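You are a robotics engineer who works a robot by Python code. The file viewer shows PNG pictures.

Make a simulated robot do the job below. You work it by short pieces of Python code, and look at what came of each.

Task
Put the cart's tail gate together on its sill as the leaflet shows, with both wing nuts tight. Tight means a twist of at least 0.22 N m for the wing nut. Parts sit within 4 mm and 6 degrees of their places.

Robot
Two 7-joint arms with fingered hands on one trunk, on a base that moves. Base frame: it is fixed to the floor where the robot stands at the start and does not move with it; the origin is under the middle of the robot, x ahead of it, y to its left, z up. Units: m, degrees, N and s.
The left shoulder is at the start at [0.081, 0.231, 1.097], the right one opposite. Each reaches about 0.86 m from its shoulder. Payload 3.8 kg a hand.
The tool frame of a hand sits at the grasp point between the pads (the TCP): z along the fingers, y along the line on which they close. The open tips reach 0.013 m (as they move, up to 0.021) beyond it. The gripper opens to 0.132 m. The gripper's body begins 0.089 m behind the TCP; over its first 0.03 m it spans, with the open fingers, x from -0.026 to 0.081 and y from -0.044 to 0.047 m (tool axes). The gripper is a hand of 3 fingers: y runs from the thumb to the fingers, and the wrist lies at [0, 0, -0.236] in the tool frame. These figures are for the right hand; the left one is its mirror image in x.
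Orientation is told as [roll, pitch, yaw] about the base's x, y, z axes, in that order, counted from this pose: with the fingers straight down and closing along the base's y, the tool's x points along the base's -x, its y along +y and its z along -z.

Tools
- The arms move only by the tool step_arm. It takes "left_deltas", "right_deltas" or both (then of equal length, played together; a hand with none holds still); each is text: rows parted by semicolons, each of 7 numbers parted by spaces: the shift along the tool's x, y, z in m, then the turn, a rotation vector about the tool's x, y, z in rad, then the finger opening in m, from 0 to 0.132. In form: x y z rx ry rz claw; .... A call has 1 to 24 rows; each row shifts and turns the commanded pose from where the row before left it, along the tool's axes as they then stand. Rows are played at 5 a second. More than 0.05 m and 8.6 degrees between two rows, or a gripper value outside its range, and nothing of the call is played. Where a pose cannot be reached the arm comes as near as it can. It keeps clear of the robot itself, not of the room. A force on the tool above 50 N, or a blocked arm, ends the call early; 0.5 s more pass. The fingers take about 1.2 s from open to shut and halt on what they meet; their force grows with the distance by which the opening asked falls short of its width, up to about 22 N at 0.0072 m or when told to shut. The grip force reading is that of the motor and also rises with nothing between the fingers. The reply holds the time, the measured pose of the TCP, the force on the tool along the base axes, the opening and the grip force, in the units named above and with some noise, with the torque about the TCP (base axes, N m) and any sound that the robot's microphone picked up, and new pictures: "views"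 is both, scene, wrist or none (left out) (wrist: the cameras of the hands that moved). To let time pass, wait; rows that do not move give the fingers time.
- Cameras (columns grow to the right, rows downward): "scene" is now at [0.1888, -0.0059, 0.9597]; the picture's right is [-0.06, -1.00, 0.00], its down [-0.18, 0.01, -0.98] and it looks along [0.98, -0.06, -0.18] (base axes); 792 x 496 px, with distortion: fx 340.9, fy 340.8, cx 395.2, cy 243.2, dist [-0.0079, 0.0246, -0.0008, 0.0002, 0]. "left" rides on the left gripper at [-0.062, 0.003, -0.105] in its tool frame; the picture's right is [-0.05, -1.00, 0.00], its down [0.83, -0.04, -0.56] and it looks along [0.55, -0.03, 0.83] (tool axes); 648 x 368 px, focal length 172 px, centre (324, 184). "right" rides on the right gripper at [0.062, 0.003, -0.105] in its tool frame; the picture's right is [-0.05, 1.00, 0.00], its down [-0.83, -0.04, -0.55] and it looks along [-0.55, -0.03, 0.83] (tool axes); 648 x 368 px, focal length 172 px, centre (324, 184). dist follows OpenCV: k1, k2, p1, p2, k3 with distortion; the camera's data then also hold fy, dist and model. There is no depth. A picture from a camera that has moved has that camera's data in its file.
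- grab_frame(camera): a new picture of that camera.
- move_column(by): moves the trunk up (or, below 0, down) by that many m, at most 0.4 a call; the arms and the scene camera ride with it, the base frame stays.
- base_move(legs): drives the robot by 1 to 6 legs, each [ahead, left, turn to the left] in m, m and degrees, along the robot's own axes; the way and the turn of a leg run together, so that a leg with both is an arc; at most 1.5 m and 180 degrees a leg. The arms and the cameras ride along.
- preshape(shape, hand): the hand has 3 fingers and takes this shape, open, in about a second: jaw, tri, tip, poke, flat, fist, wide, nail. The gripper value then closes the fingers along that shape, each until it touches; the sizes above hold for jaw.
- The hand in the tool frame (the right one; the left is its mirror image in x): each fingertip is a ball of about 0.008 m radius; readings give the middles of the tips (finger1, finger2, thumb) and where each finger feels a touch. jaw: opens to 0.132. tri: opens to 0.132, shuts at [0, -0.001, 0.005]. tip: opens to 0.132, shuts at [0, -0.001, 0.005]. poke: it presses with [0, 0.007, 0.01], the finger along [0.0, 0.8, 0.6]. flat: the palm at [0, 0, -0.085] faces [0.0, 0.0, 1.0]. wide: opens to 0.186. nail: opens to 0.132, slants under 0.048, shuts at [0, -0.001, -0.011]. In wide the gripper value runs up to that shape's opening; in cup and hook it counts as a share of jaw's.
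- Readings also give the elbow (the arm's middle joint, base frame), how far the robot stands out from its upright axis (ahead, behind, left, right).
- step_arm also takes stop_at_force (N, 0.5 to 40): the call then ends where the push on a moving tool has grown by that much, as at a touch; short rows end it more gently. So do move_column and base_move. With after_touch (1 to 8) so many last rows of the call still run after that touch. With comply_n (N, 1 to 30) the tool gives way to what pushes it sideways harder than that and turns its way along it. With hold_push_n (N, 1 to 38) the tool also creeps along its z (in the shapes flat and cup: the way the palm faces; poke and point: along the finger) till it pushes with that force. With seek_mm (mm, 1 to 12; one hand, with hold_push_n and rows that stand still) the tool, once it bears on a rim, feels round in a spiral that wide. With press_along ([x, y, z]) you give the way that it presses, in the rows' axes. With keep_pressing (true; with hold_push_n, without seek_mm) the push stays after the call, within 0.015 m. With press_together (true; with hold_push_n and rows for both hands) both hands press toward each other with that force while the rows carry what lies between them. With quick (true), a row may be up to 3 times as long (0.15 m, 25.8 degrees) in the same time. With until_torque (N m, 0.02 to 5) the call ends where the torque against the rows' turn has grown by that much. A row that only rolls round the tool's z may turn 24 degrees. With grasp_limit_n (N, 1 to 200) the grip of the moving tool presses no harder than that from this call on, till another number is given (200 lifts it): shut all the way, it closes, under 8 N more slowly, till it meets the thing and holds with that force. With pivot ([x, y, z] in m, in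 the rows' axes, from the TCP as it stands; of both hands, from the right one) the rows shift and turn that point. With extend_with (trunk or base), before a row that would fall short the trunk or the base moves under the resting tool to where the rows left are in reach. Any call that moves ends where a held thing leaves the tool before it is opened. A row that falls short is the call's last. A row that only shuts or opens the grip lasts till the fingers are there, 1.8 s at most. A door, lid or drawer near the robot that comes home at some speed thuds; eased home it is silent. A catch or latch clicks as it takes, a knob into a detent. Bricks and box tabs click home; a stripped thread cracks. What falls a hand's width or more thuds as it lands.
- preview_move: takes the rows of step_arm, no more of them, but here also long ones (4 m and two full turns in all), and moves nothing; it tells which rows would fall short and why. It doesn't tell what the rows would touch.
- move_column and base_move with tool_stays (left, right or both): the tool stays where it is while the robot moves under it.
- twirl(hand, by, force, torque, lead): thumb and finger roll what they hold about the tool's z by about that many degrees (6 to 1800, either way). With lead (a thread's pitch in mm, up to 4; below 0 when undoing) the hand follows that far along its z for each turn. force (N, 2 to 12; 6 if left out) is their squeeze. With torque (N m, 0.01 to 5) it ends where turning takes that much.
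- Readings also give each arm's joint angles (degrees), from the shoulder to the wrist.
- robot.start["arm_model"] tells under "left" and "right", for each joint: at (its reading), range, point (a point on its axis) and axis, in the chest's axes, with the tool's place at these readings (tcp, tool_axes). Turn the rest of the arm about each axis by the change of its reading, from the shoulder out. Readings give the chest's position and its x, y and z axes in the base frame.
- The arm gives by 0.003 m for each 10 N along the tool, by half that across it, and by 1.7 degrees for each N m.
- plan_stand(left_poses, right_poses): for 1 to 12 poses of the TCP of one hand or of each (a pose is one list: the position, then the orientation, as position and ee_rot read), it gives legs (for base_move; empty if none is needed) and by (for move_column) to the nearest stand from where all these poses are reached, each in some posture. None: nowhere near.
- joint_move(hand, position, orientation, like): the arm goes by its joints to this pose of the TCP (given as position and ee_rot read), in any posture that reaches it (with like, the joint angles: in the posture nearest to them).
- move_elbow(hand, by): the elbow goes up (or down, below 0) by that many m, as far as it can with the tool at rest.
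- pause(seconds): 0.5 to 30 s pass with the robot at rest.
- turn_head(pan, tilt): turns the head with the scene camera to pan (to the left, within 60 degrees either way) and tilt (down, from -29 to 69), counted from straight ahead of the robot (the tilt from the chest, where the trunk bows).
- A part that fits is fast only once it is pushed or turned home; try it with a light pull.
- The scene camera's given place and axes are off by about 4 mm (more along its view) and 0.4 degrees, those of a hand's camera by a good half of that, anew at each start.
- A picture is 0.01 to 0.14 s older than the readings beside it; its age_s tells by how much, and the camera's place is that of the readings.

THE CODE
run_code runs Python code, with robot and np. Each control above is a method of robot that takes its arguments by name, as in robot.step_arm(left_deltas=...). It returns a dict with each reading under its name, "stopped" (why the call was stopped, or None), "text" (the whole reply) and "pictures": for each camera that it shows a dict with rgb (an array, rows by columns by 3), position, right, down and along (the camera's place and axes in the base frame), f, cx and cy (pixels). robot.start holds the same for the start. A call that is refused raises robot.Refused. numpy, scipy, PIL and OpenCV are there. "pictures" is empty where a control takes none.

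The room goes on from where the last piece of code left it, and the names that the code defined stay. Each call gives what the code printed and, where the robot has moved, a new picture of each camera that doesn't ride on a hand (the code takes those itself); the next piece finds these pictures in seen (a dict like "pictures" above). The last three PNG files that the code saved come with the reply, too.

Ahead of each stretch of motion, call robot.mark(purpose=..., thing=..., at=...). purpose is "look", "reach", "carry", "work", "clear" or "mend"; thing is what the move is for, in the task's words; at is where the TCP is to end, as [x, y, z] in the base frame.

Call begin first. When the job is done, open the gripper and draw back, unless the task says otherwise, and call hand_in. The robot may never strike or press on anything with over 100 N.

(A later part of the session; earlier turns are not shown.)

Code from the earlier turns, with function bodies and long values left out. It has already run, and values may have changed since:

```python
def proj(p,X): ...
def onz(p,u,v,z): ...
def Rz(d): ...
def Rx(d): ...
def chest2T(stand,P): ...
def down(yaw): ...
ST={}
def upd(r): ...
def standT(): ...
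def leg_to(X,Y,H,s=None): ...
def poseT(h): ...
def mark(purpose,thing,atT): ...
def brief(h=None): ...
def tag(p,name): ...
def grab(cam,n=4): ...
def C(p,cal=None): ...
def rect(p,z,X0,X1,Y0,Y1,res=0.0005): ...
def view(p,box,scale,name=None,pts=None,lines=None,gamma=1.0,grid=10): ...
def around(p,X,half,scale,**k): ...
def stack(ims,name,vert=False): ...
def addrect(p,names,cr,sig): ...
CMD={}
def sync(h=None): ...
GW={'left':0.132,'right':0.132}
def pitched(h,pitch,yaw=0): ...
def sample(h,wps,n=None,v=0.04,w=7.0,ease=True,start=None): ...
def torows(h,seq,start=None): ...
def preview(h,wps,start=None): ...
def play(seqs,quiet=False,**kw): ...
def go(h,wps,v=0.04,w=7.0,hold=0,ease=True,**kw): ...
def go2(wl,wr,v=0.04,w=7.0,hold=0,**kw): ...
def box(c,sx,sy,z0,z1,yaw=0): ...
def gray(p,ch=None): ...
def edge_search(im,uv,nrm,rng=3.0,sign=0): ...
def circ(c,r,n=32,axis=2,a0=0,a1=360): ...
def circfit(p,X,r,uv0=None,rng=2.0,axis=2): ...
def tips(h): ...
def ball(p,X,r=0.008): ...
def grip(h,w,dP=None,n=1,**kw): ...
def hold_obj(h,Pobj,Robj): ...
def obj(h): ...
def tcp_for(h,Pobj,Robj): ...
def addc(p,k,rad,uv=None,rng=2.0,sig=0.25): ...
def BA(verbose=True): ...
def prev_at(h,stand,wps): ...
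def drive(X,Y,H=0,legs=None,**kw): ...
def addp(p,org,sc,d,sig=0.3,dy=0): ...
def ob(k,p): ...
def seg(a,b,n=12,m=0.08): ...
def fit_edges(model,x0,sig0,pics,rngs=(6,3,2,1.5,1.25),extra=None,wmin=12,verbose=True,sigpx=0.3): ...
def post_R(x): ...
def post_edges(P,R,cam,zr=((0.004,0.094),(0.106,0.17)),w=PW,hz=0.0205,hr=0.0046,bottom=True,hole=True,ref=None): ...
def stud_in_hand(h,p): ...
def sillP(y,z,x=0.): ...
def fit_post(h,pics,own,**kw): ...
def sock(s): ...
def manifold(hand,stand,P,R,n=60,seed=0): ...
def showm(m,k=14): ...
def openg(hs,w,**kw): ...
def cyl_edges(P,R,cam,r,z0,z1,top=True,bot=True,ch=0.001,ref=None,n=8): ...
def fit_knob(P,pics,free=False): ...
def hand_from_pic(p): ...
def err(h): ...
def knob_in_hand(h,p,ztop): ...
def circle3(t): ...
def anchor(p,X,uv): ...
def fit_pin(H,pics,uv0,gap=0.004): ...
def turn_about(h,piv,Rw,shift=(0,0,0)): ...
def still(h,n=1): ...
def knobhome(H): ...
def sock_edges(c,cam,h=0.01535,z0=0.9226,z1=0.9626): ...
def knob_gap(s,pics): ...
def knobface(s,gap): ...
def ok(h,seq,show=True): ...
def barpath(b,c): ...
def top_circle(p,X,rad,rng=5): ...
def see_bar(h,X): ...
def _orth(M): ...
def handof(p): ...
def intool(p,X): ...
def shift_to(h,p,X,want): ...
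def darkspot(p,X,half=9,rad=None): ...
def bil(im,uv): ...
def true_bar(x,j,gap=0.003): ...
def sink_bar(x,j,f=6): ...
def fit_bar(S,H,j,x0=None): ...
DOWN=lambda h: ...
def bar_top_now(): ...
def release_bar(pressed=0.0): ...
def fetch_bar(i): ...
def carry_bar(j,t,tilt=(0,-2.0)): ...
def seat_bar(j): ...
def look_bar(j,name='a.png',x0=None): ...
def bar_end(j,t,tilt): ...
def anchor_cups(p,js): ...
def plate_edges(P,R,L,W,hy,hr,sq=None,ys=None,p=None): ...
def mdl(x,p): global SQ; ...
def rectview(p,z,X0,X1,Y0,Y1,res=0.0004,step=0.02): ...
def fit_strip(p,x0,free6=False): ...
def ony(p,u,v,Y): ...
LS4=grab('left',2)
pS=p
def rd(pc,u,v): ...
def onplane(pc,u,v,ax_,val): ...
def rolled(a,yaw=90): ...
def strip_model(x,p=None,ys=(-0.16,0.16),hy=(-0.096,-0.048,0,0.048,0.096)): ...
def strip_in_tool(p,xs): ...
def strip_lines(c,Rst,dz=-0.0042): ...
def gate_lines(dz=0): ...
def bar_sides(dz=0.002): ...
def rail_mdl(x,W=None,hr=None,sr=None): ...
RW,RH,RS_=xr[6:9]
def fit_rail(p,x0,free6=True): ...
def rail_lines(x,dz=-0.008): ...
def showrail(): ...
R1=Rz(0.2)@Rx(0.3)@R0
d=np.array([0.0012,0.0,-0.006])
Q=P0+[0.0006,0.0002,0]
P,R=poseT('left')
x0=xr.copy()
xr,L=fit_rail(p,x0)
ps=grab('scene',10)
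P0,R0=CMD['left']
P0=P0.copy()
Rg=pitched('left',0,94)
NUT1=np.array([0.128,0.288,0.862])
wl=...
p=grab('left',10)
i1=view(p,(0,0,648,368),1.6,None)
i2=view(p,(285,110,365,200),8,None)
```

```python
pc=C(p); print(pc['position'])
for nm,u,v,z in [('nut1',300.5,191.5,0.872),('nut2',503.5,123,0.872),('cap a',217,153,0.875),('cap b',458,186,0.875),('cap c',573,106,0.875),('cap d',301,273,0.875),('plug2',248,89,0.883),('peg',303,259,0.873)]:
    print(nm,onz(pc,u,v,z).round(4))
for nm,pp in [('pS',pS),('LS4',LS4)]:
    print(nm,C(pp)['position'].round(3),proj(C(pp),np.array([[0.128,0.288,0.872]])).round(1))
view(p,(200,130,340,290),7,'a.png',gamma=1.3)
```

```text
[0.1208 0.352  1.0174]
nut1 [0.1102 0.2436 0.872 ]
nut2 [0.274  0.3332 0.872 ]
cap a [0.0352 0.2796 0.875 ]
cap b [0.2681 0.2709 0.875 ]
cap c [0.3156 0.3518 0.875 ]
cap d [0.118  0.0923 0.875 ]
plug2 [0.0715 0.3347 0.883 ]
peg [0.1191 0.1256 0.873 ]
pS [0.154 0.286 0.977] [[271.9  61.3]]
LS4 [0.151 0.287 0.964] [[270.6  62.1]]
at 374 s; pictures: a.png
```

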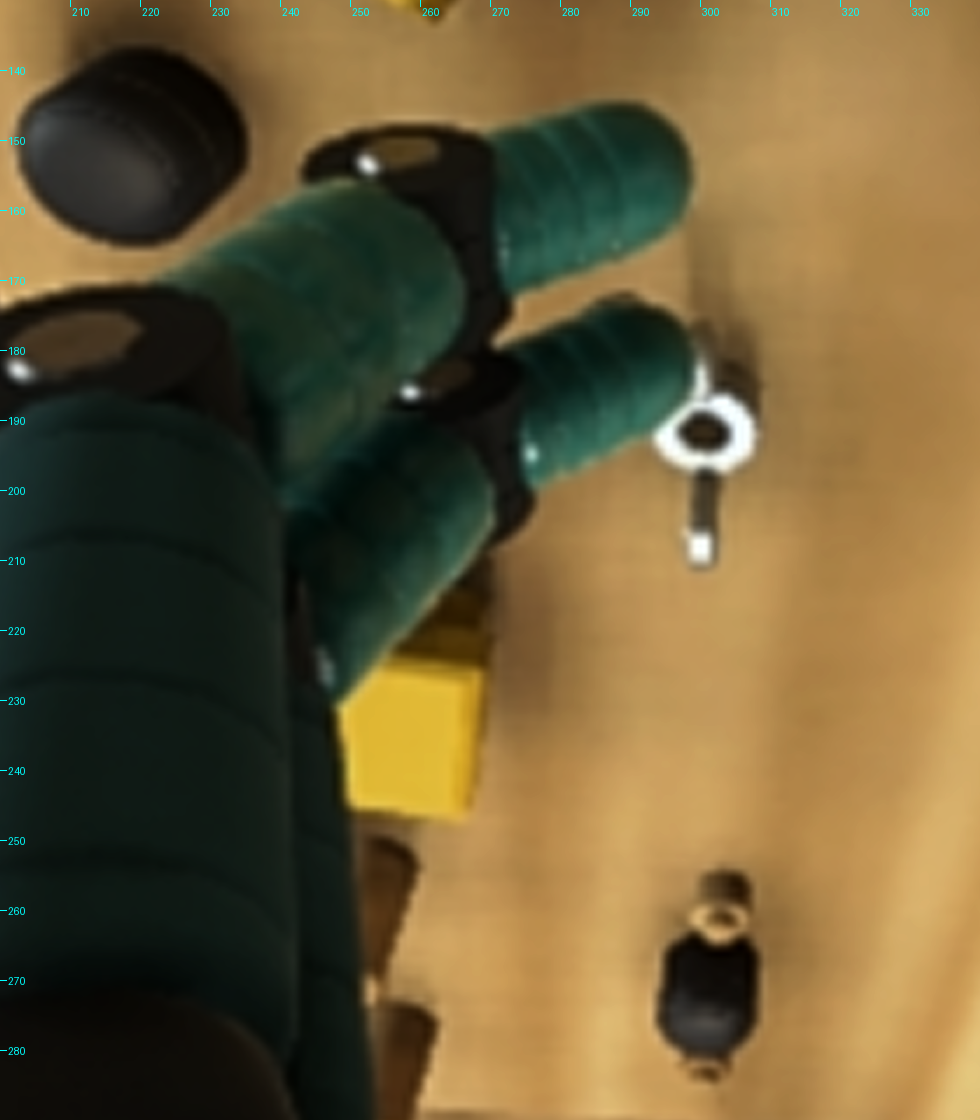

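```python
print('plug1 corners',onz(pc,268,225,0.883).round(4),onz(pc,266.5,246.5,0.883).round(4))
print(p['age_s'], ST.get('heard'))
ims=[]
for nm in ['SS','SN','S']:
    q=globals()[nm]; c=C(q); uv=proj(c,np.array([[0.128,0.288,0.872],[0.110,0.2436,0.872]])); print(nm,c['position'].round(3),uv.round(0))
    if 30<uv[0,0]<760:
        u,v=uv[0].astype(int); ims.append(view(q,(u-40,v-30,u+40,v+45),6,None,pts=[np.array([0.128,0.288,0.872]),np.array([0.110,0.2436,0.872])]))
p2=grab('left',6); ims.append(view(p2,(270,135,350,215),6,None,pts=[np.array([0.128,0.288,0.872]),np.array([0.110,0.2436,0.872])]))
stack(ims,'a.png')
```

```text
plug1 corners [0.0771 0.2014 0.883 ] [0.073  0.1626 0.883 ]
0.087 snap
SS [-0.129 -0.152  1.08 ] [[193. 267.]
 [203. 279.]]
SN [-0.145 -0.113  1.093] [[ 19. 383.]
 [ 42. 397.]]
S [-0.146 -0.112  1.09 ] [[ 19. 380.]
 [ 42. 394.]]
at 374 s; pictures: a.png
```

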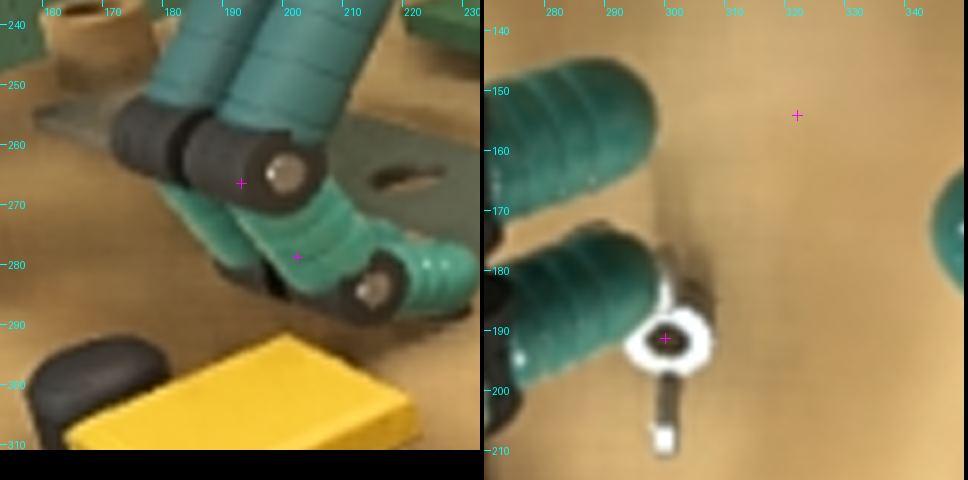

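```python
print(onz(pc,300,208,0.881).round(4))
sync('left'); P0,R0=CMD['left']; P0=P0.copy()
Rg=pitched('left',0,93)
NUT1=np.array([0.110,0.2436,0.862])
mark('reach','wing nut',NUT1+[0.003,0,0.015])
r=go('left',[(NUT1+[0.003,0,0.042],Rg,0.018)],v=0.02,hold=3)
p=grab('left',12); LN1=p
i1=view(p,(200,60,450,260),3,None); i2=view(p,(285,125,355,200),10,None,gamma=1.3); stack([i1,i2],'a.png')
```

```text
[0.1113 0.2287 0.881 ]
left_mean force: [-0.11, 0.34, -0.08] | right_mean force: [0.17, 0.01, -0.17] | left joints allow a turn about the tool's z of: [210.0, -130.0]
t 375.3 stopped None stand [ -0.305   -0.1441 -25.    ]
left [0.1146 0.244  0.9063] rpy [ 0.1 -0.3 93.4] z [-0.0021  0.0051 -1.    ] F [-0.7008 -0.0944 -0.1   ] M [ 0.0151 -0.0165  0.01  ] w 0.0179 g 0.1 q [  84.  126. -108.  122.  -85.   59.   37.]
   err mm [1.5877 0.4195 2.3   ] deg [0.294  0.1166 0.4003]
at 375 s; pictures: scene, a.png
```

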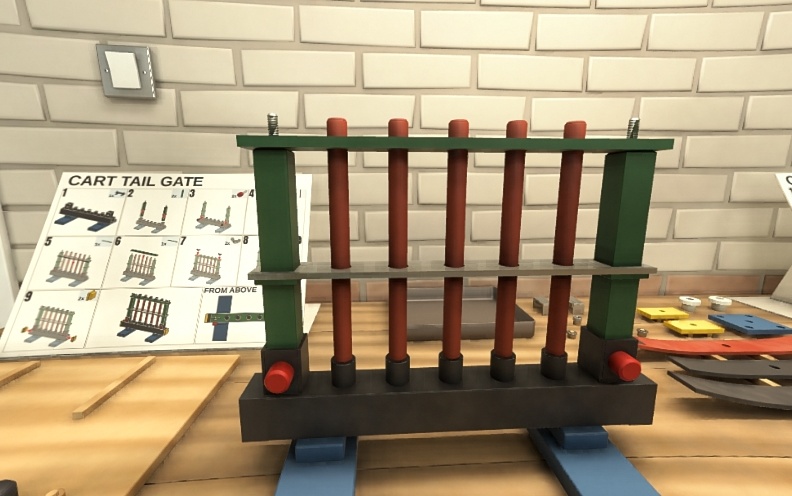

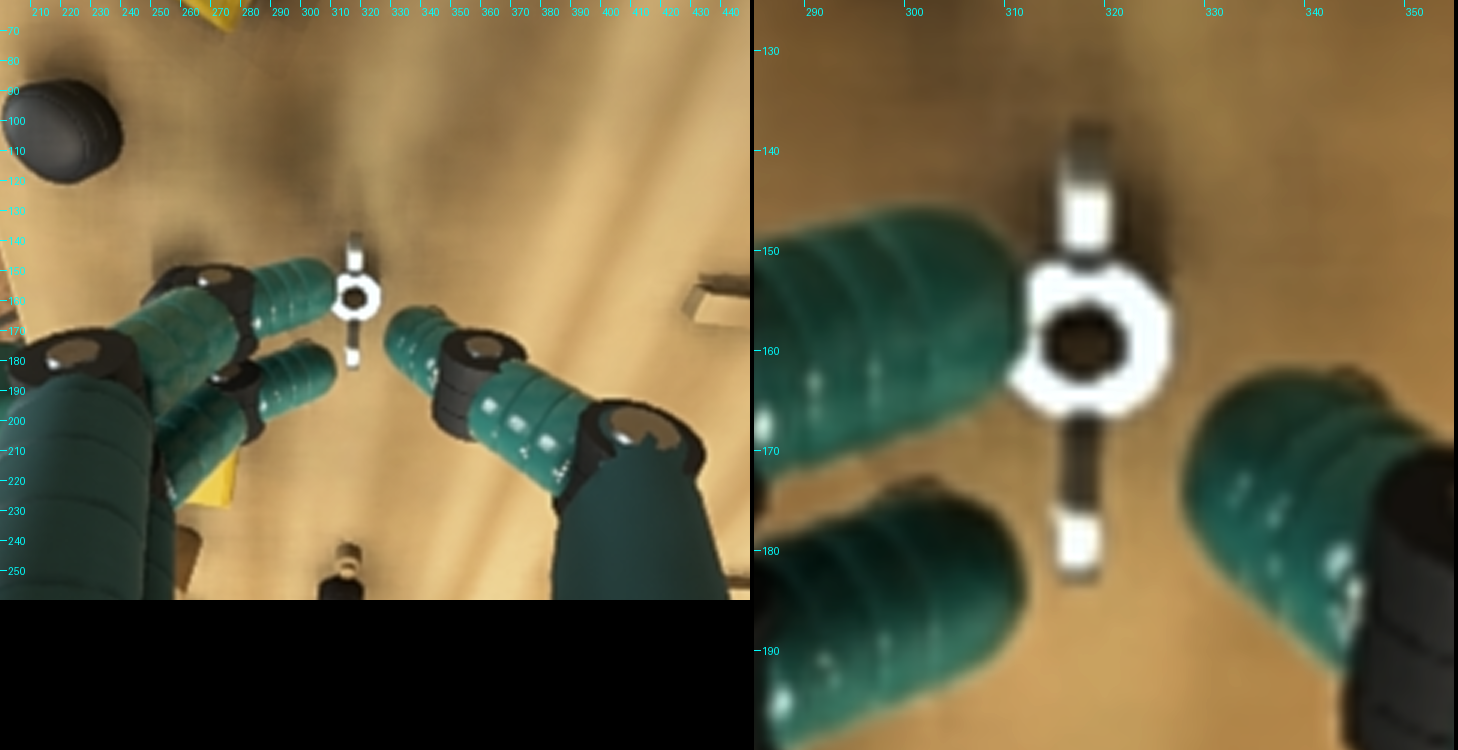

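```python
pc=C(p)
for z in (0.869,0.872,0.875):
    A=onz(pc,318,159.1,z); print(z,A.round(4),intool(p,A).round(4))
print(onz(pc,318.4,137,0.877).round(4),onz(pc,317.4,183,0.877).round(4))
uv=proj(pc,np.array([[0.274,0.333,0.872]]))[0]; print(uv)
u,v=uv.astype(int); view(p,(u-50,v-45,u+50,v+45),9,'a.png')
```

```text
0.869 [0.1111 0.2392 0.869 ] [0.0039 0.003  0.036 ]
0.872 [0.1111 0.2406 0.872 ] [0.0025 0.003  0.033 ]
0.875 [0.111 0.242 0.875] [0.0011 0.0029 0.03  ]
[0.1095 0.2619 0.877 ] [0.1127 0.2188 0.877 ]
[584.0238  54.6536]
at 375 s; pictures: a.png
```

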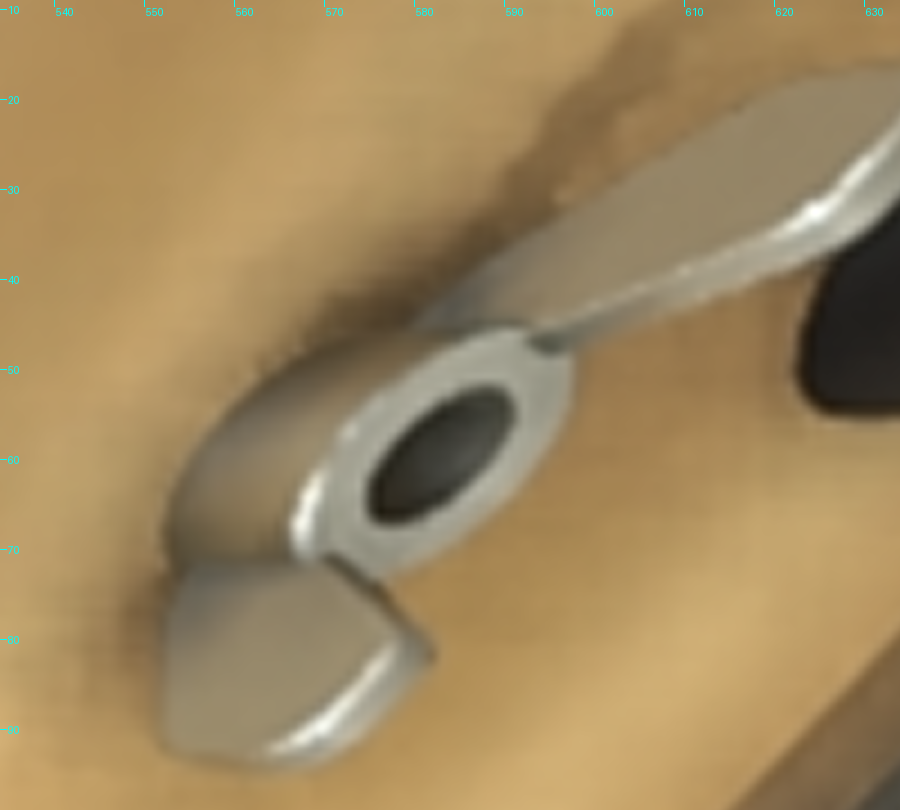

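```python
import cv2
from PIL import Image, ImageDraw
def rect_vert(p,c,psi,half=0.03,z0=0.855,z1=0.89,res=0.00008,off=0):
    pc=C(p); e=np.array([-np.sin(np.radians(psi)),np.cos(np.radians(psi)),0]); n=np.array([e[1],-e[0],0])
    s=np.arange(-half,half,res); z=np.arange(z1,z0,-res); S_,Z_=np.meshgrid(s,z)
    X=np.array([c[0],c[1],0])+n*off+S_[...,None]*e+Z_[...,None]*np.array([0,0,1.])
    uv=proj(pc,X.reshape(-1,3)).reshape(*S_.shape,2).astype(np.float32)
    im=Image.fromarray(cv2.remap(np.clip(p['rgb'],0,255).astype(np.uint8),uv[...,0],uv[...,1],cv2.INTER_CUBIC)); d=ImageDraw.Draw(im)
    for k in np.arange(-half,half,0.005): d.line([( (k+half)/res,0),((k+half)/res,8)],fill='cyan'); d.text(((k+half)/res+2,8),'%d'%round(k*1000),fill='cyan')
    for k in np.arange(z0,z1,0.005): d.line([(0,(z1-k)/res),(10,(z1-k)/res)],fill='cyan'); d.text((12,(z1-k)/res-5),'%.3f'%k,fill='cyan')
    return im
zt=0.871
N2=onz(pc,583,59.5,zt); a=onz(pc,594.5,47.3,zt); b=onz(pc,571.5,71.5,zt); psi=np.degrees(np.arctan2(-(a-b)[0],(a-b)[1])); print(N2,a,b,psi)
im=rect_vert(p,N2,psi,off=-0.0015)
i2=view(p,(u-50,v-45,u+60,v+45),6,None,lines=[circ([N2[0],N2[1],zt],0.007),circ([N2[0],N2[1],0.860],0.008)])
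stack([im,i2],'a.png')
```

```text
[0.2769 0.3308 0.871 ] [0.2783 0.3373 0.871 ] [0.2754 0.324  0.871 ] -12.338788098089504
Traceback (most recent call last):
  File "code157", line 16, in <module>
    stack([im,i2],'a.png')
    ~~~~~^^^^^^^^^^^^^^^^^
  File "code12", line 27, in stack
    h=max(i.shape[0] for i in ims); o=np.hstack([np.pad(i,((0,h-i.shape[0]),(0,4),(0,0))) for i in ims])
  File "code12", line 27, in <genexpr>
    h=max(i.shape[0] for i in ims); o=np.hstack([np.pad(i,((0,h-i.shape[0]),(0,4),(0,0))) for i in ims])
          ^^^^^^^
AttributeError: 'Image' object has no attribute 'shape'. Did you mean: 'save'?
at 375 s; pictures: none, as the robot has not moved
```

```python
stack([np.array(im),i2],'a.png')
```

```text
at 375 s; pictures: a.png
```

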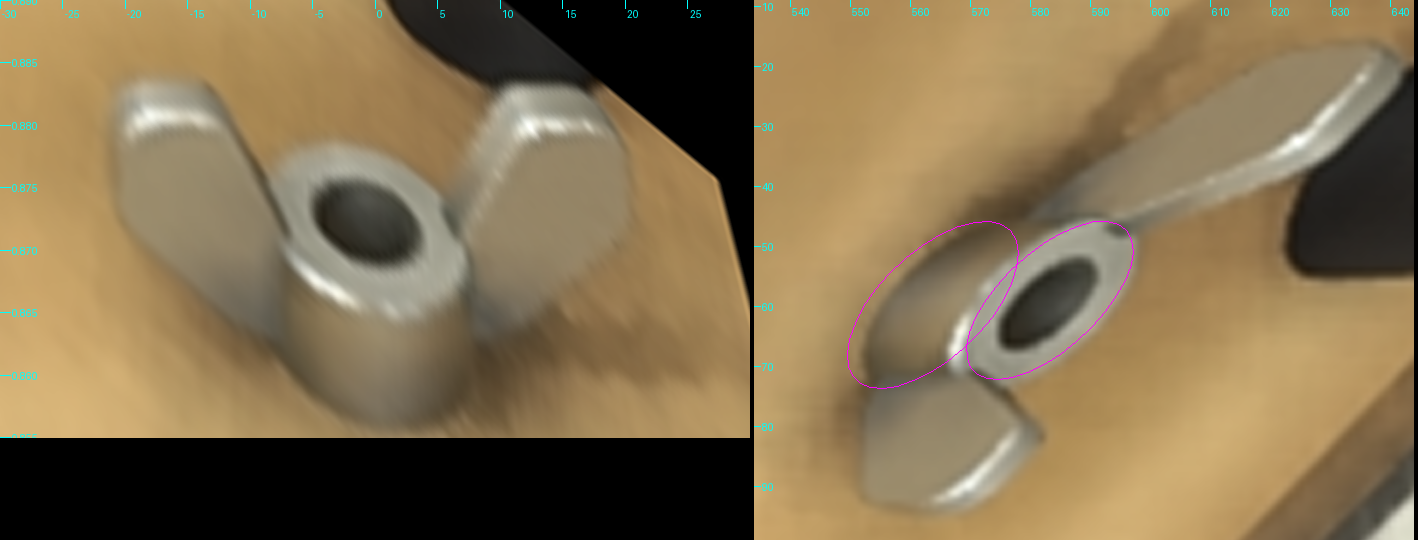

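```python
sync('left'); P0,R0=CMD['left']; P0=P0.copy()
R1=pitched('left',0,94)
d=R0@np.array([0.0036,0.0,0]); 
seq=[(P0+d*a+[0,0,-z],R1,0.018) for a,z in [(0.6,0.002),(1,0.005),(1,0.010),(1,0.015),(1,0.020),(1,0.024),(1,0.027),(1,0.030),(1,0.032)]]
ST['left_touch']=None
r=play({'left':seq},stop_at_force=2.5)
p=grab('left',10); pc=C(p); print(ST['left_touch'],ST['left_fingertips'])
view(p,(280,130,360,210),10,'a.png',gamma=1.2)
```

```text
left_touch: [-, [0.008, 0.0163, 0.0157], -] | left joints allow a turn about the tool's z of: [210.0, -130.0] | stopped in row 9 (left hand): the force on the tool changed by as much as was asked; the commanded pose now lies on the row's line, as far along as the tool got
t 377.7 stopped stopped in row 9 (left hand): the force on the tool changed by as much as was asked; the commanded pose now lies on the row's line, as far along as the tool got stand [ -0.305   -0.1441 -25.    ]
left [0.1145 0.2404 0.8754] rpy [ 0.2  0.3 93.9] z [-0.0031 -0.0055 -1.    ] F [-0.9622 -0.2723 -0.6   ] M [0.018  0.0467 0.    ] w 0.0185 g 0.1 q [  82.  122. -111.  121.  -86.   52.   39.]
   err mm [0. 0. 0.] deg [0. 0. 0.]
[None, [0.008, 0.0163, 0.0157], None] [[-0.0117, 0.0174, 0.0054], [0.0126, 0.0162, 0.0047], [-0.0008, -0.0176, 0.0038]]
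at 378 s; pictures: scene, a.png
```

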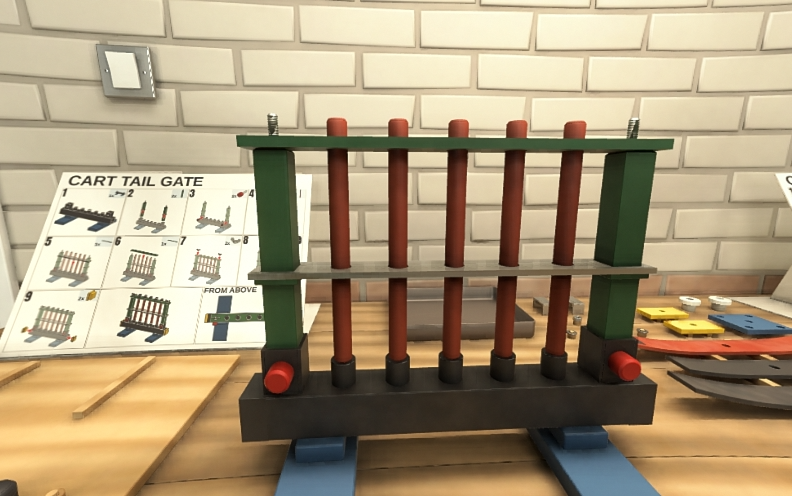

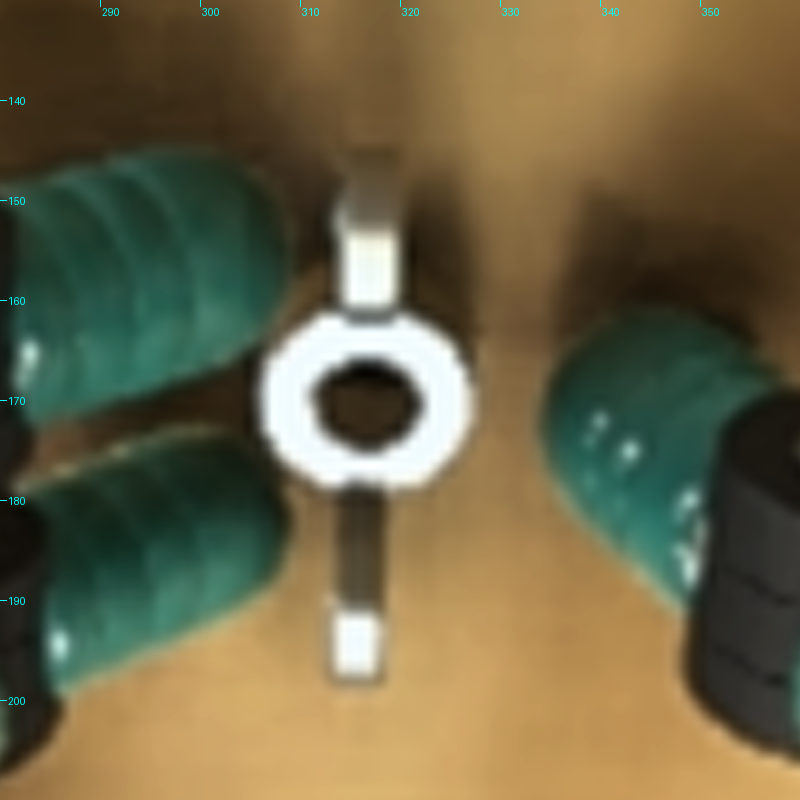

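```python
P0,R0=CMD['left']; P0=P0.copy()
r=play({'left':[(P0,R0,0.0)]*4},hold_push_n=2.5,grasp_limit_n=10)
print(ST['left_touch'],ST['left_fingertips'])
p=grab('left',10); i1=view(p,(280,130,360,210),8,None,gamma=1.2)
if ST['left_grip_force']>3 and ST['left_gripper_width']>0.002:
    P0,R0=CMD['left']; P0=P0.copy()
    mark('carry','wing nut',sillP(0.145,1.16))
    r=play({'left':[(P0+[0,0,d],R0,0.0) for d in (0.004,0.011,0.02,0.032)]})
    print(ST['left_touch'],ST['left_fingertips'])
p=grab('left',10); i2=view(p,(280,130,360,210),8,None,gamma=1.2); stack([i1,i2],'a.png')
```

```text
left_mean force: [0.36, -0.2, 1.77] | left_touch: [[-0.0101, 0.0073, 0.0064], [0.0081, 0.0061, 0.0051], [-0.0017, -0.0054, 0.0051]] | right_mean force: [0.01, 0.16, 0.14] | left joints allow a turn about the tool's z of: [210.0, -130.0]
t 379.4 stopped None stand [ -0.305   -0.1441 -25.    ]
left [0.1143 0.2403 0.8751] rpy [ 0.2  0.2 93.9] z [-0.0032 -0.0037 -1.    ] F [ 0.1216 -0.797   0.7   ] M [-0.0165 -0.0151 -0.02  ] w 0.0069 g 6.9 q [  82.  122. -112.  121.  -86.   52.   39.]
   err mm [0. 0. 0.] deg [0. 0. 0.]
[[-0.0101, 0.0073, 0.0064], [0.0081, 0.0061, 0.0051], [-0.0017, -0.0054, 0.0051]] [[-0.0112, 0.0114, 0.0051], [0.012, 0.0107, 0.0049], [-0.0001, -0.0123, 0.004]]
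left_touch: [[-0.0094, 0.0067, 0.005], [0.0077, 0.0054, 0.0052], [-0.0018, -0.005, 0.0038]] | left joints allow a turn about the tool's z of: [210.0, -130.0]
t 380.8 stopped None stand [ -0.305   -0.1441 -25.    ]
left [0.1132 0.2404 0.9085] rpy [ 0.2  0.3 93.9] z [-0.0031 -0.0055 -1.    ] F [ 0.1234 -0.069   0.2   ] M [ 0.0247 -0.0138 -0.06  ] w 0.0068 g 7.3 q [  83.  126. -107.  122.  -84.   58.   37.]
   err mm [-1.0711  0.1126  1.4   ] deg [-0.0998 -0.0068  0.    ]
[[-0.0094, 0.0067, 0.005], [0.0077, 0.0054, 0.0052], [-0.0018, -0.005, 0.0038]] [[-0.0112, 0.0114, 0.0051], [0.012, 0.0107, 0.0049], [-0.0001, -0.0123, 0.004]]
at 381 s; pictures: scene, a.png
```

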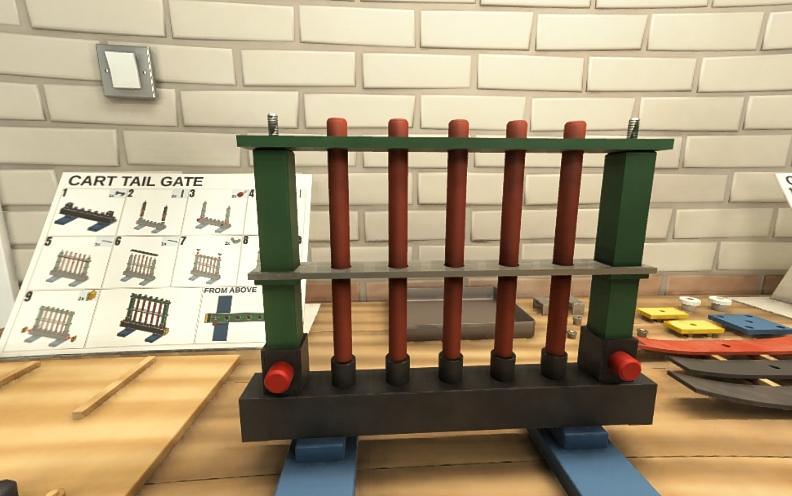

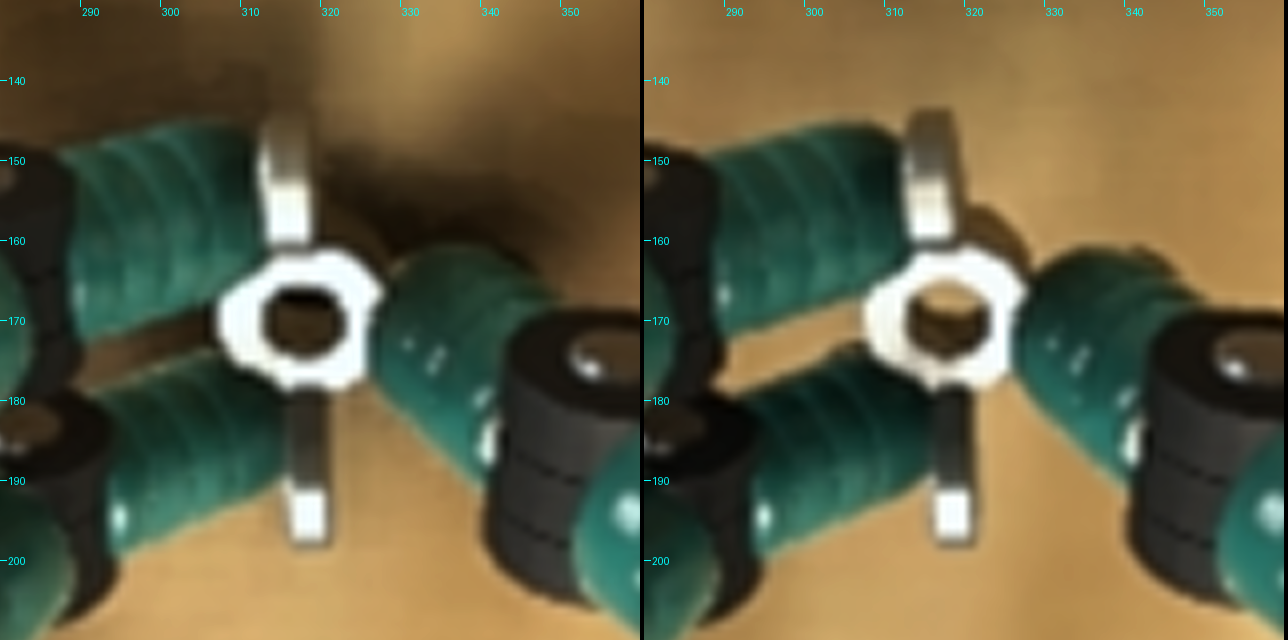

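```python
def tool_pt(p,u,v,ztool):
    "point on the plane tool z = ztool seen at pixel u,v, in the tool frame"
    pc=C(p); o=intool(p,pc['position']); d=intool(p,pc['position']+rd(pc,u,v))-o
    return o+d*(ztool-o[2])/d[2]
NT=tool_pt(p,318,170,0.0075); print(NT, tool_pt(p,318,170,0.005))
sync('left'); P0,R0=CMD['left']; P0=P0.copy()
Rn=pitched('left',0,94)
STL=sillP(0.145,1.152)
G=STL-Rn@np.array([NT[0],NT[1],0.0144])+[0,0,0.010]; print(G)
wl=[(np.array([0.12,0.21,1.01]),Rn,0.0),(np.array([0.145,0.06,1.17]),Rn,0.0),(G+[-0.002,0.04,0.018],Rn,0.0),(G,Rn,0.0)]
mark('carry','wing nut',G)
r=go('left',wl,hold=3)
p=grab('left',12); ps=grab('scene',10)
i1=view(p,(280,120,360,210),8,None,gamma=1.2,lines=[circ(sillP(0.145,1.1495),0.004)]); i2=view(ps,(225,60,325,150),8,None); stack([i1,i2],'a.png')
```

```text
[-0.0008  0.0024  0.0075] [-0.0022  0.0024  0.005 ]
[ 0.1627 -0.1178  1.1764]
left_mean force: [-0.1, -0.31, -0.67] | left_touch: [[-0.0084, 0.0069, 0.0056], [0.0084, 0.0047, 0.005], [-0.002, -0.005, 0.0048]] | right_mean force: [-0.03, 0.15, -0.05] | left joints allow a turn about the tool's z of: [260.0, -90.0]
t 384.0 stopped None stand [ -0.305   -0.1441 -25.    ]
left [ 0.1634 -0.119   1.1775] rpy [ 0.  -0.1 93.9] z [-0.0001  0.0017 -1.    ] F [-0.5501 -0.2596 -0.2   ] M [ 0.0069  0.0123 -0.01  ] w 0.0066 g 6.5 q [109.  72. -70. 100. -65. 104.  86.]
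   err mm [ 0.7122 -1.2454  1.1   ] deg [ 0.0998  0.0069 -0.1   ]
at 384 s; pictures: scene, a.png
```

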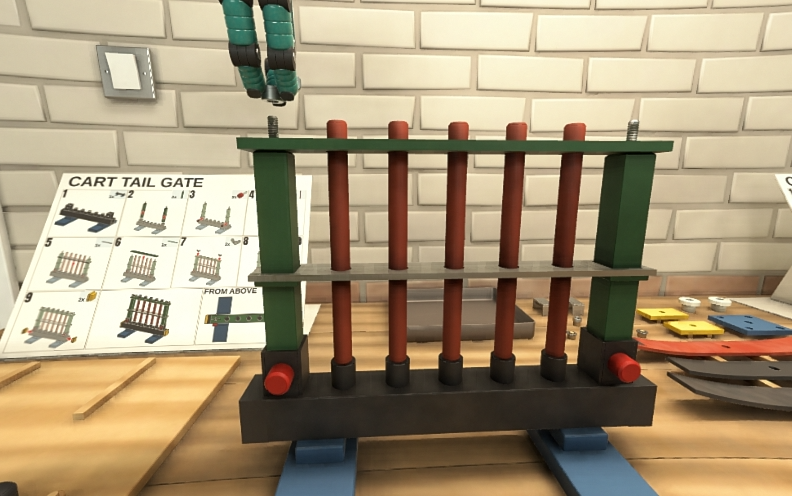

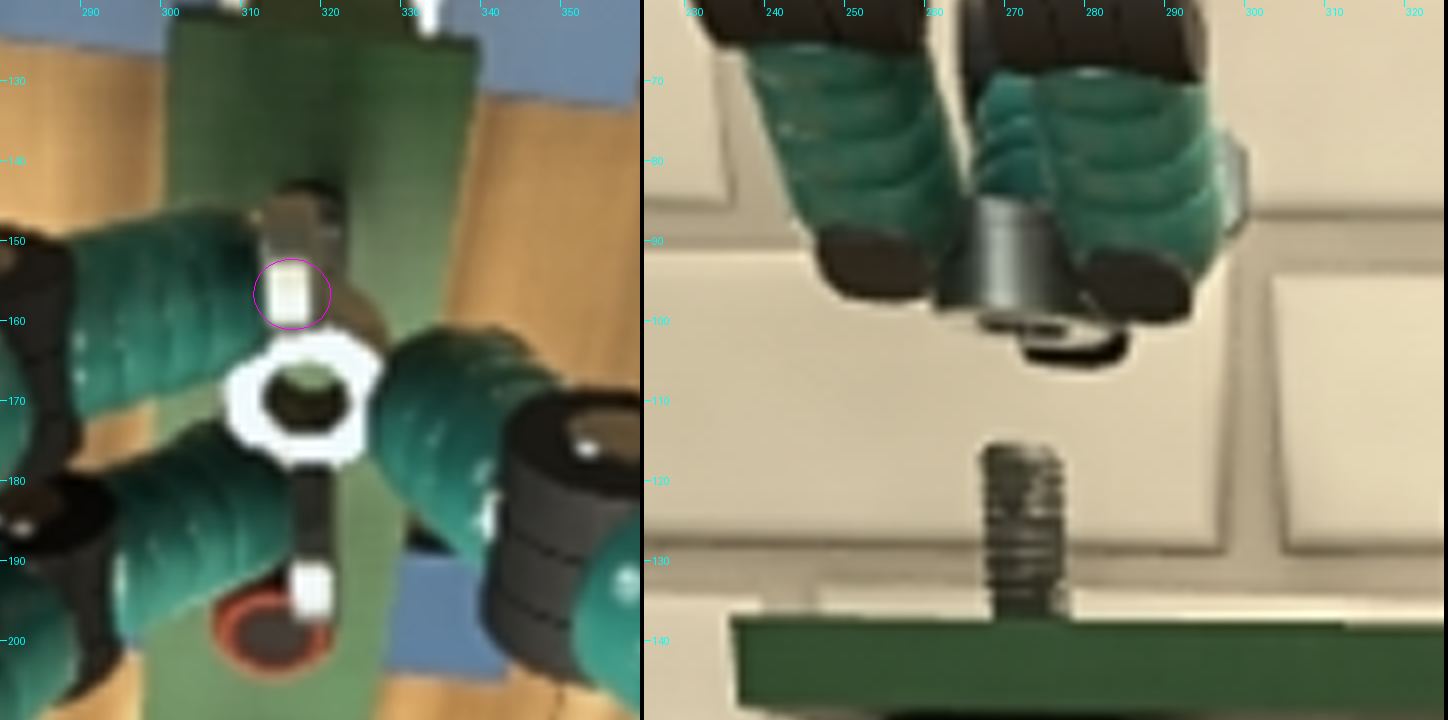

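```python
def rail_end_fit(p,x0,side):
    def mdl(x,p):
        P=np.array([x[0],x[1],x[2]]); R=Rz(x[3]); s=side
        E=[seg([a*RW/2,s*0.0195,0],[a*RW/2,s*0.004,0],10,0) for a in (-1,1)]
        E+=[seg([a*RW/2,-s*0.06,0],[a*RW/2,-s*0.11,0],16,0) for a in (-1,1)] if s>0 else [seg([a*RW/2,0.035,0],[a*RW/2,0.11,0],20,0) for a in (-1,1)]
        E.append(seg([-0.015,s*0.0212,0],[0.015,s*0.0212,0],14,0))
        return [e@R.T+P for e in E]
    x,sd=fit_edges(mdl,x0,[.004,.004,.001,1.0],[p],rngs=(8,6,4,3,2),verbose=False)
    return x,mdl(x,p)
x0=np.r_[sillP(0.145,1.131),0.55]
xe,L=rail_end_fit(p,x0,1); print(xe.round(4))
S_t=intool(p,np.array([xe[0],xe[1],1.1495])); print('stud top in tool',S_t, 'nut',NT)
pc=C(p); B1=onz(pc,314,199,1.146); print('bar1',B1, 'stud from bar',intool(p,B1+[-0.0005,0.049,0.003]))
view(p,(270,110,370,250),6,'a.png',lines=L)
```

```text
[ 0.1612 -0.115   1.1305  0.5329]
stud top in tool [-0.0044  0.003   0.027 ] nut [-0.0008  0.0024  0.0075]
bar1 [ 0.1622 -0.1649  1.146 ] stud from bar [-0.0035  0.0026  0.0275]
at 384 s; pictures: a.png
```

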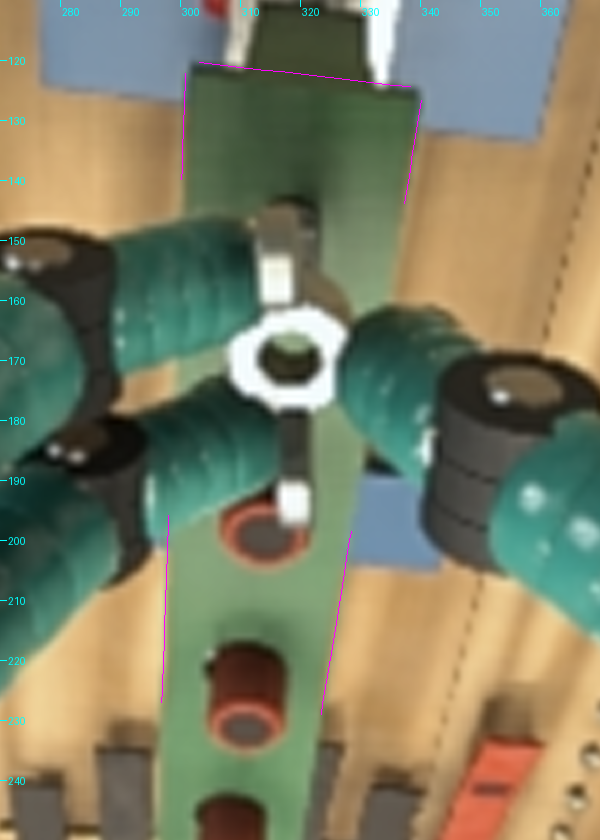

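```python
NT=tool_pt(p,318,170,0.005)
P0,R0=CMD['left']; P0=P0.copy()
Q=P0+[-0.0003,0.0010,0]
r=play({'left':[(Q+[0,0,-d],R0,0.0) for d in (0.002,0.005,0.008,0.0105,0.0125,0.0145,0.0165,0.0185)]},stop_at_force=2.5)
print([l for l in r['text'].split('\n') if 'heard' in l], ST['left_touch'])
p=grab('left',12); ps=grab('scene',10)
xe,L=rail_end_fit(p,xe,1); print('stud top in tool',intool(p,np.array([xe[0],xe[1],1.1495])))
i1=view(p,(280,120,360,210),8,None,gamma=1.2); i2=view(ps,(225,70,325,160),8,None); stack([i1,i2],'a.png')
```

```text
left_touch: [[-0.0091, 0.0078, 0.0048], [0.0079, 0.0065, 0.0051], [-0.0015, -0.0052, 0.0037]] | left joints allow a turn about the tool's z of: [260.0, -90.0]
t 385.9 stopped None stand [ -0.305   -0.1441 -25.    ]
left [ 0.163  -0.116   1.1574] rpy [ 0.   0.  93.9] z [ 0.  0. -1.] F [ 0.5446 -1.9244  0.5   ] M [-0.0015 -0.0316  0.03  ] w 0.0067 g 7.1 q [107.  72. -70. 103. -66. 102.  86.]
   err mm [ 0.6765  0.7774 -0.5   ] deg [ 0.   0.  -0.1]
[] [[-0.0091, 0.0078, 0.0048], [0.0079, 0.0065, 0.0051], [-0.0015, -0.0052, 0.0037]]
stud top in tool [-0.0028  0.0029  0.0065]
at 386 s; pictures: scene, a.png
```

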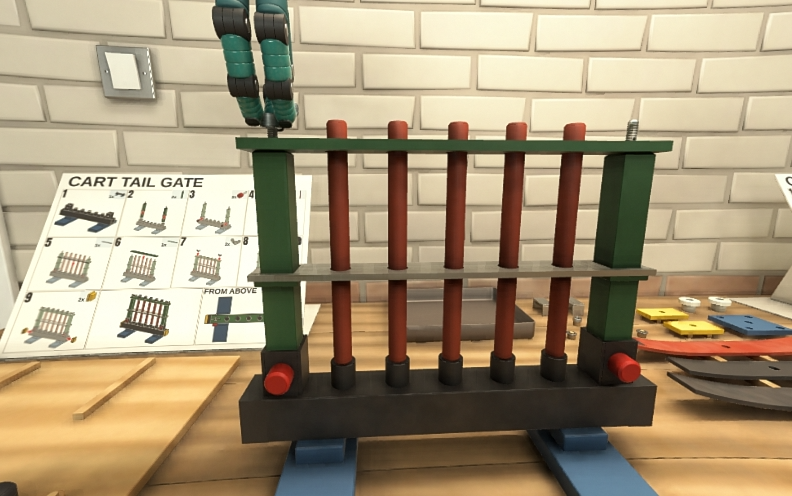

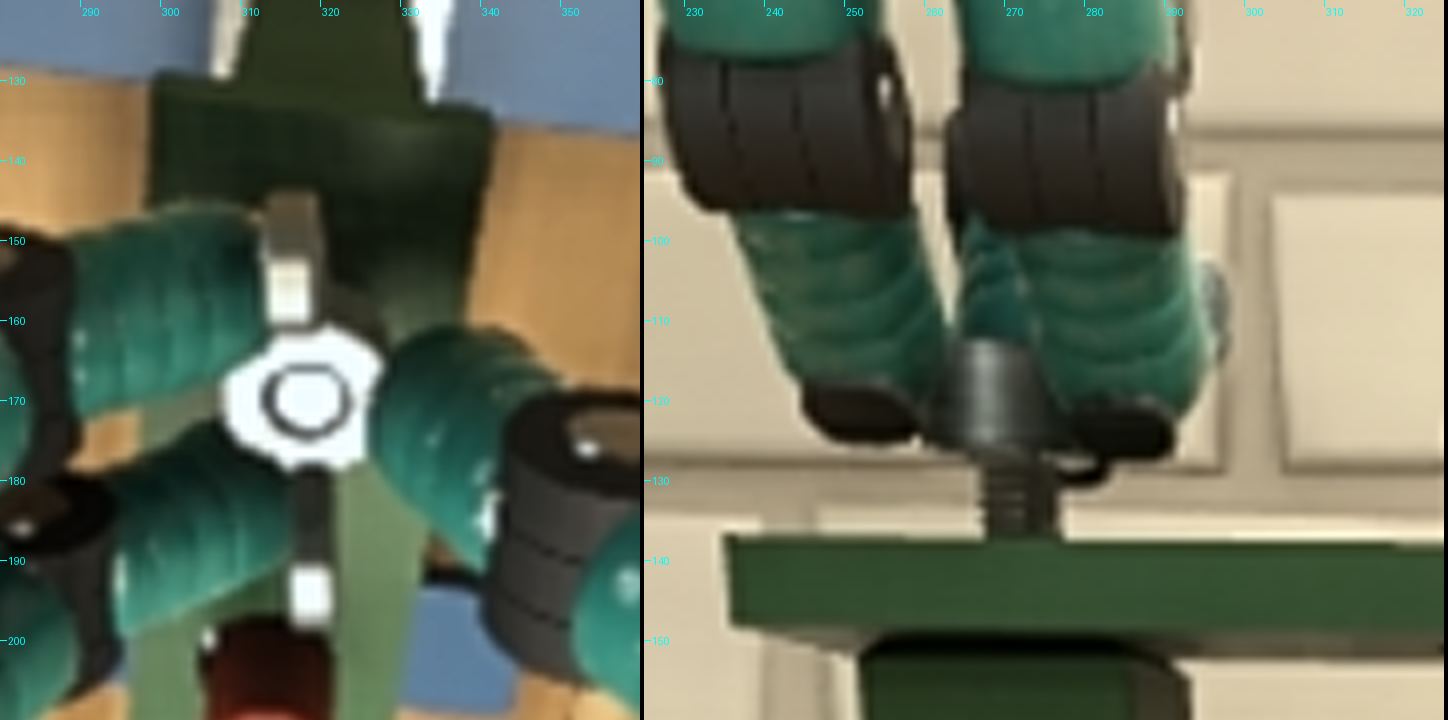

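```python
P0,R0=CMD['left']; P0=P0.copy()
Q=P0+[0,-0.0005,0]
r=play({'left':[(Q+[0,0,-d],R0,0.0) for d in (0.001,0.0025,0.004,0.0055,0.007,0.0085,0.010)]},stop_at_force=2.5)
print([l for l in r['text'].split('\n') if 'heard' in l], ST['left_touch'])
p=grab('left',12); ps=grab('scene',10)
xe,L=rail_end_fit(p,xe,1); print('stud top in tool',intool(p,np.array([xe[0],xe[1],1.1495])))
i1=view(p,(280,120,360,210),8,None,gamma=1.2); i2=view(ps,(225,70,325,160),8,None); stack([i1,i2],'a.png')
```

```text
left_touch: [[-0.0086, 0.0067, 0.0043], [0.0084, 0.0049, 0.0056], [-0.0023, -0.0058, 0.0038]] | left joints allow a turn about the tool's z of: [260.0, -90.0] | stopped in row 6 (left hand): the force on the tool changed by as much as was asked; the commanded pose now lies on the row's line, as far along as the tool got
t 387.6 stopped stopped in row 6 (left hand): the force on the tool changed by as much as was asked; the commanded pose now lies on the row's line, as far along as the tool got stand [ -0.3049  -0.1441 -25.    ]
left [ 0.1634 -0.118   1.1525] rpy [ 0.  -0.1 93.9] z [-0.0001  0.0017 -1.    ] F [ 0.7825 -0.1943 -1.5   ] M [ 0.0232 -0.0454  0.    ] w 0.008 g 8.8 q [107.  72. -70. 103. -67. 101.  86.]
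   err mm [0. 0. 0.] deg [0. 0. 0.]
[] [[-0.0086, 0.0067, 0.0043], [0.0084, 0.0049, 0.0056], [-0.0023, -0.0058, 0.0038]]
stud top in tool [-0.0033  0.0028  0.0028]
at 388 s; pictures: scene, a.png
```

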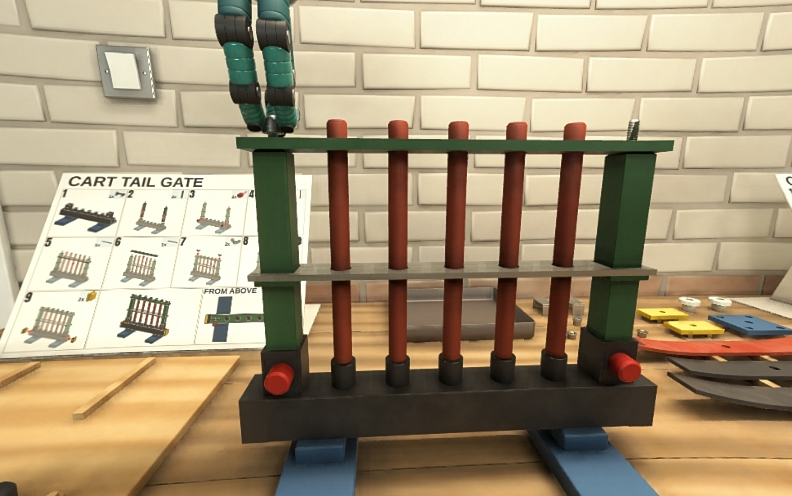

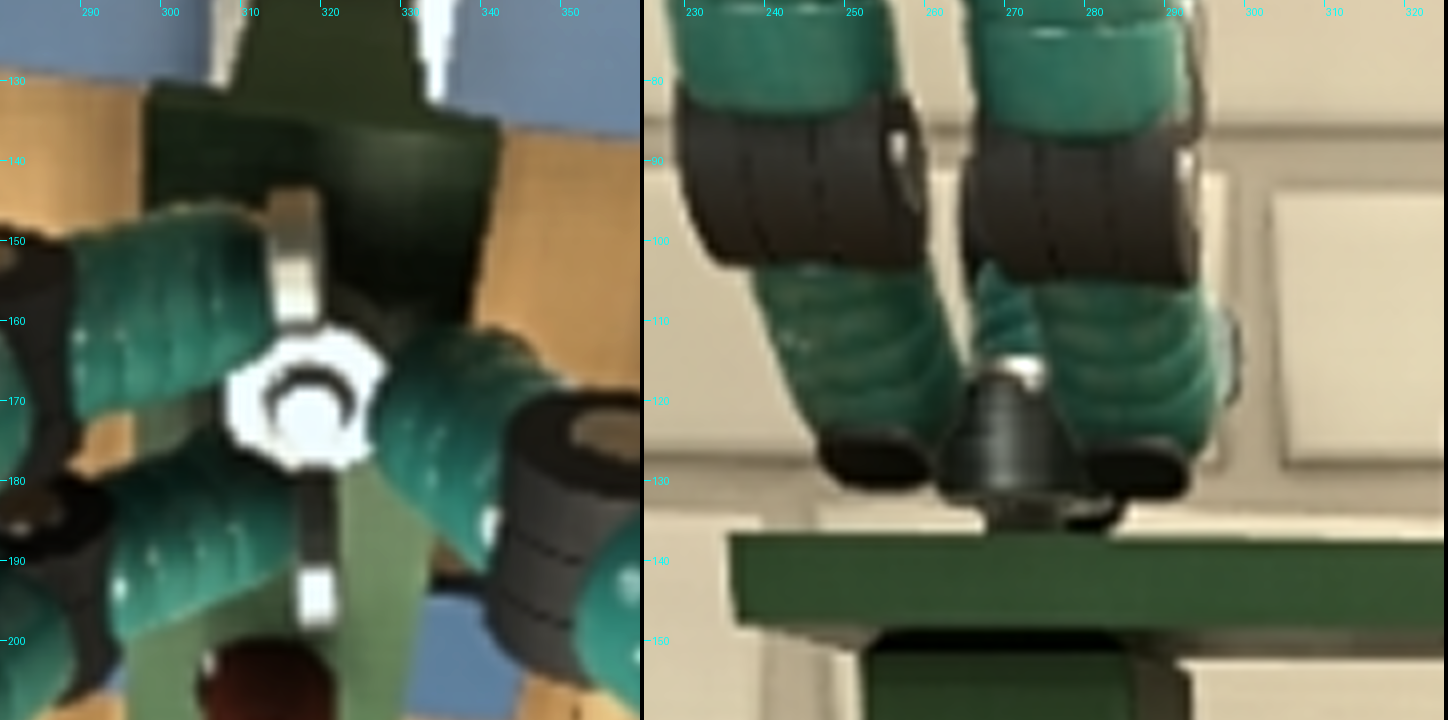

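```python
def roll(h,degs,piv,w,dz=0.0,**kw):
    rows='; '.join('0 0 %.5f 0 0 %.5f %.4f'%(dz*d/360,np.radians(d),w) for d in degs)
    r=robot.step_arm(**{h+'_deltas':rows},pivot=list(map(float,piv)),**kw); upd(r); GW[h]=w; sync(h)
    print([l for l in r['text'].split('\n') if any(k in l for k in ('heard','allow a turn','stopped',h+'_touch',h+'_mean'))]); brief(h); return r
mark('work','wing nut',poseT('left')[0]+[0,0,-0.002])
r=roll('left',[8,14]+[20]*10+[14,8],[-0.002,0.0023,0],0.0,hold_push_n=2,until_torque=0.2)
p=grab('left',12); ps=grab('scene',10)
i1=view(p,(280,120,360,210),8,None,gamma=1.2); i2=view(ps,(225,70,325,160),8,None); stack([i1,i2],'a.png')
```

```text
['left_touch: [[-0.0108, 0.0081, 0.0042], [0.0078, 0.0052, 0.0051], [-0.0012, -0.0047, 0.0039]]', "left joints allow a turn about the tool's z of: [20.0, -330.0]"]
t 391.0 stopped None stand [ -0.305   -0.1441 -25.    ]
left [ 0.1608 -0.1125  1.1518] rpy [   0.4    0.2 -150.5] z [ 0.0065 -0.0044 -1.    ] F [-0.1816 -1.1946  3.6   ] M [-0.081   0.0291  0.02  ] w 0.0071 g 9.7 q [  88.   65.  -42.  104.  -76.  116. -152.]
at 391 s; pictures: scene, a.png
```

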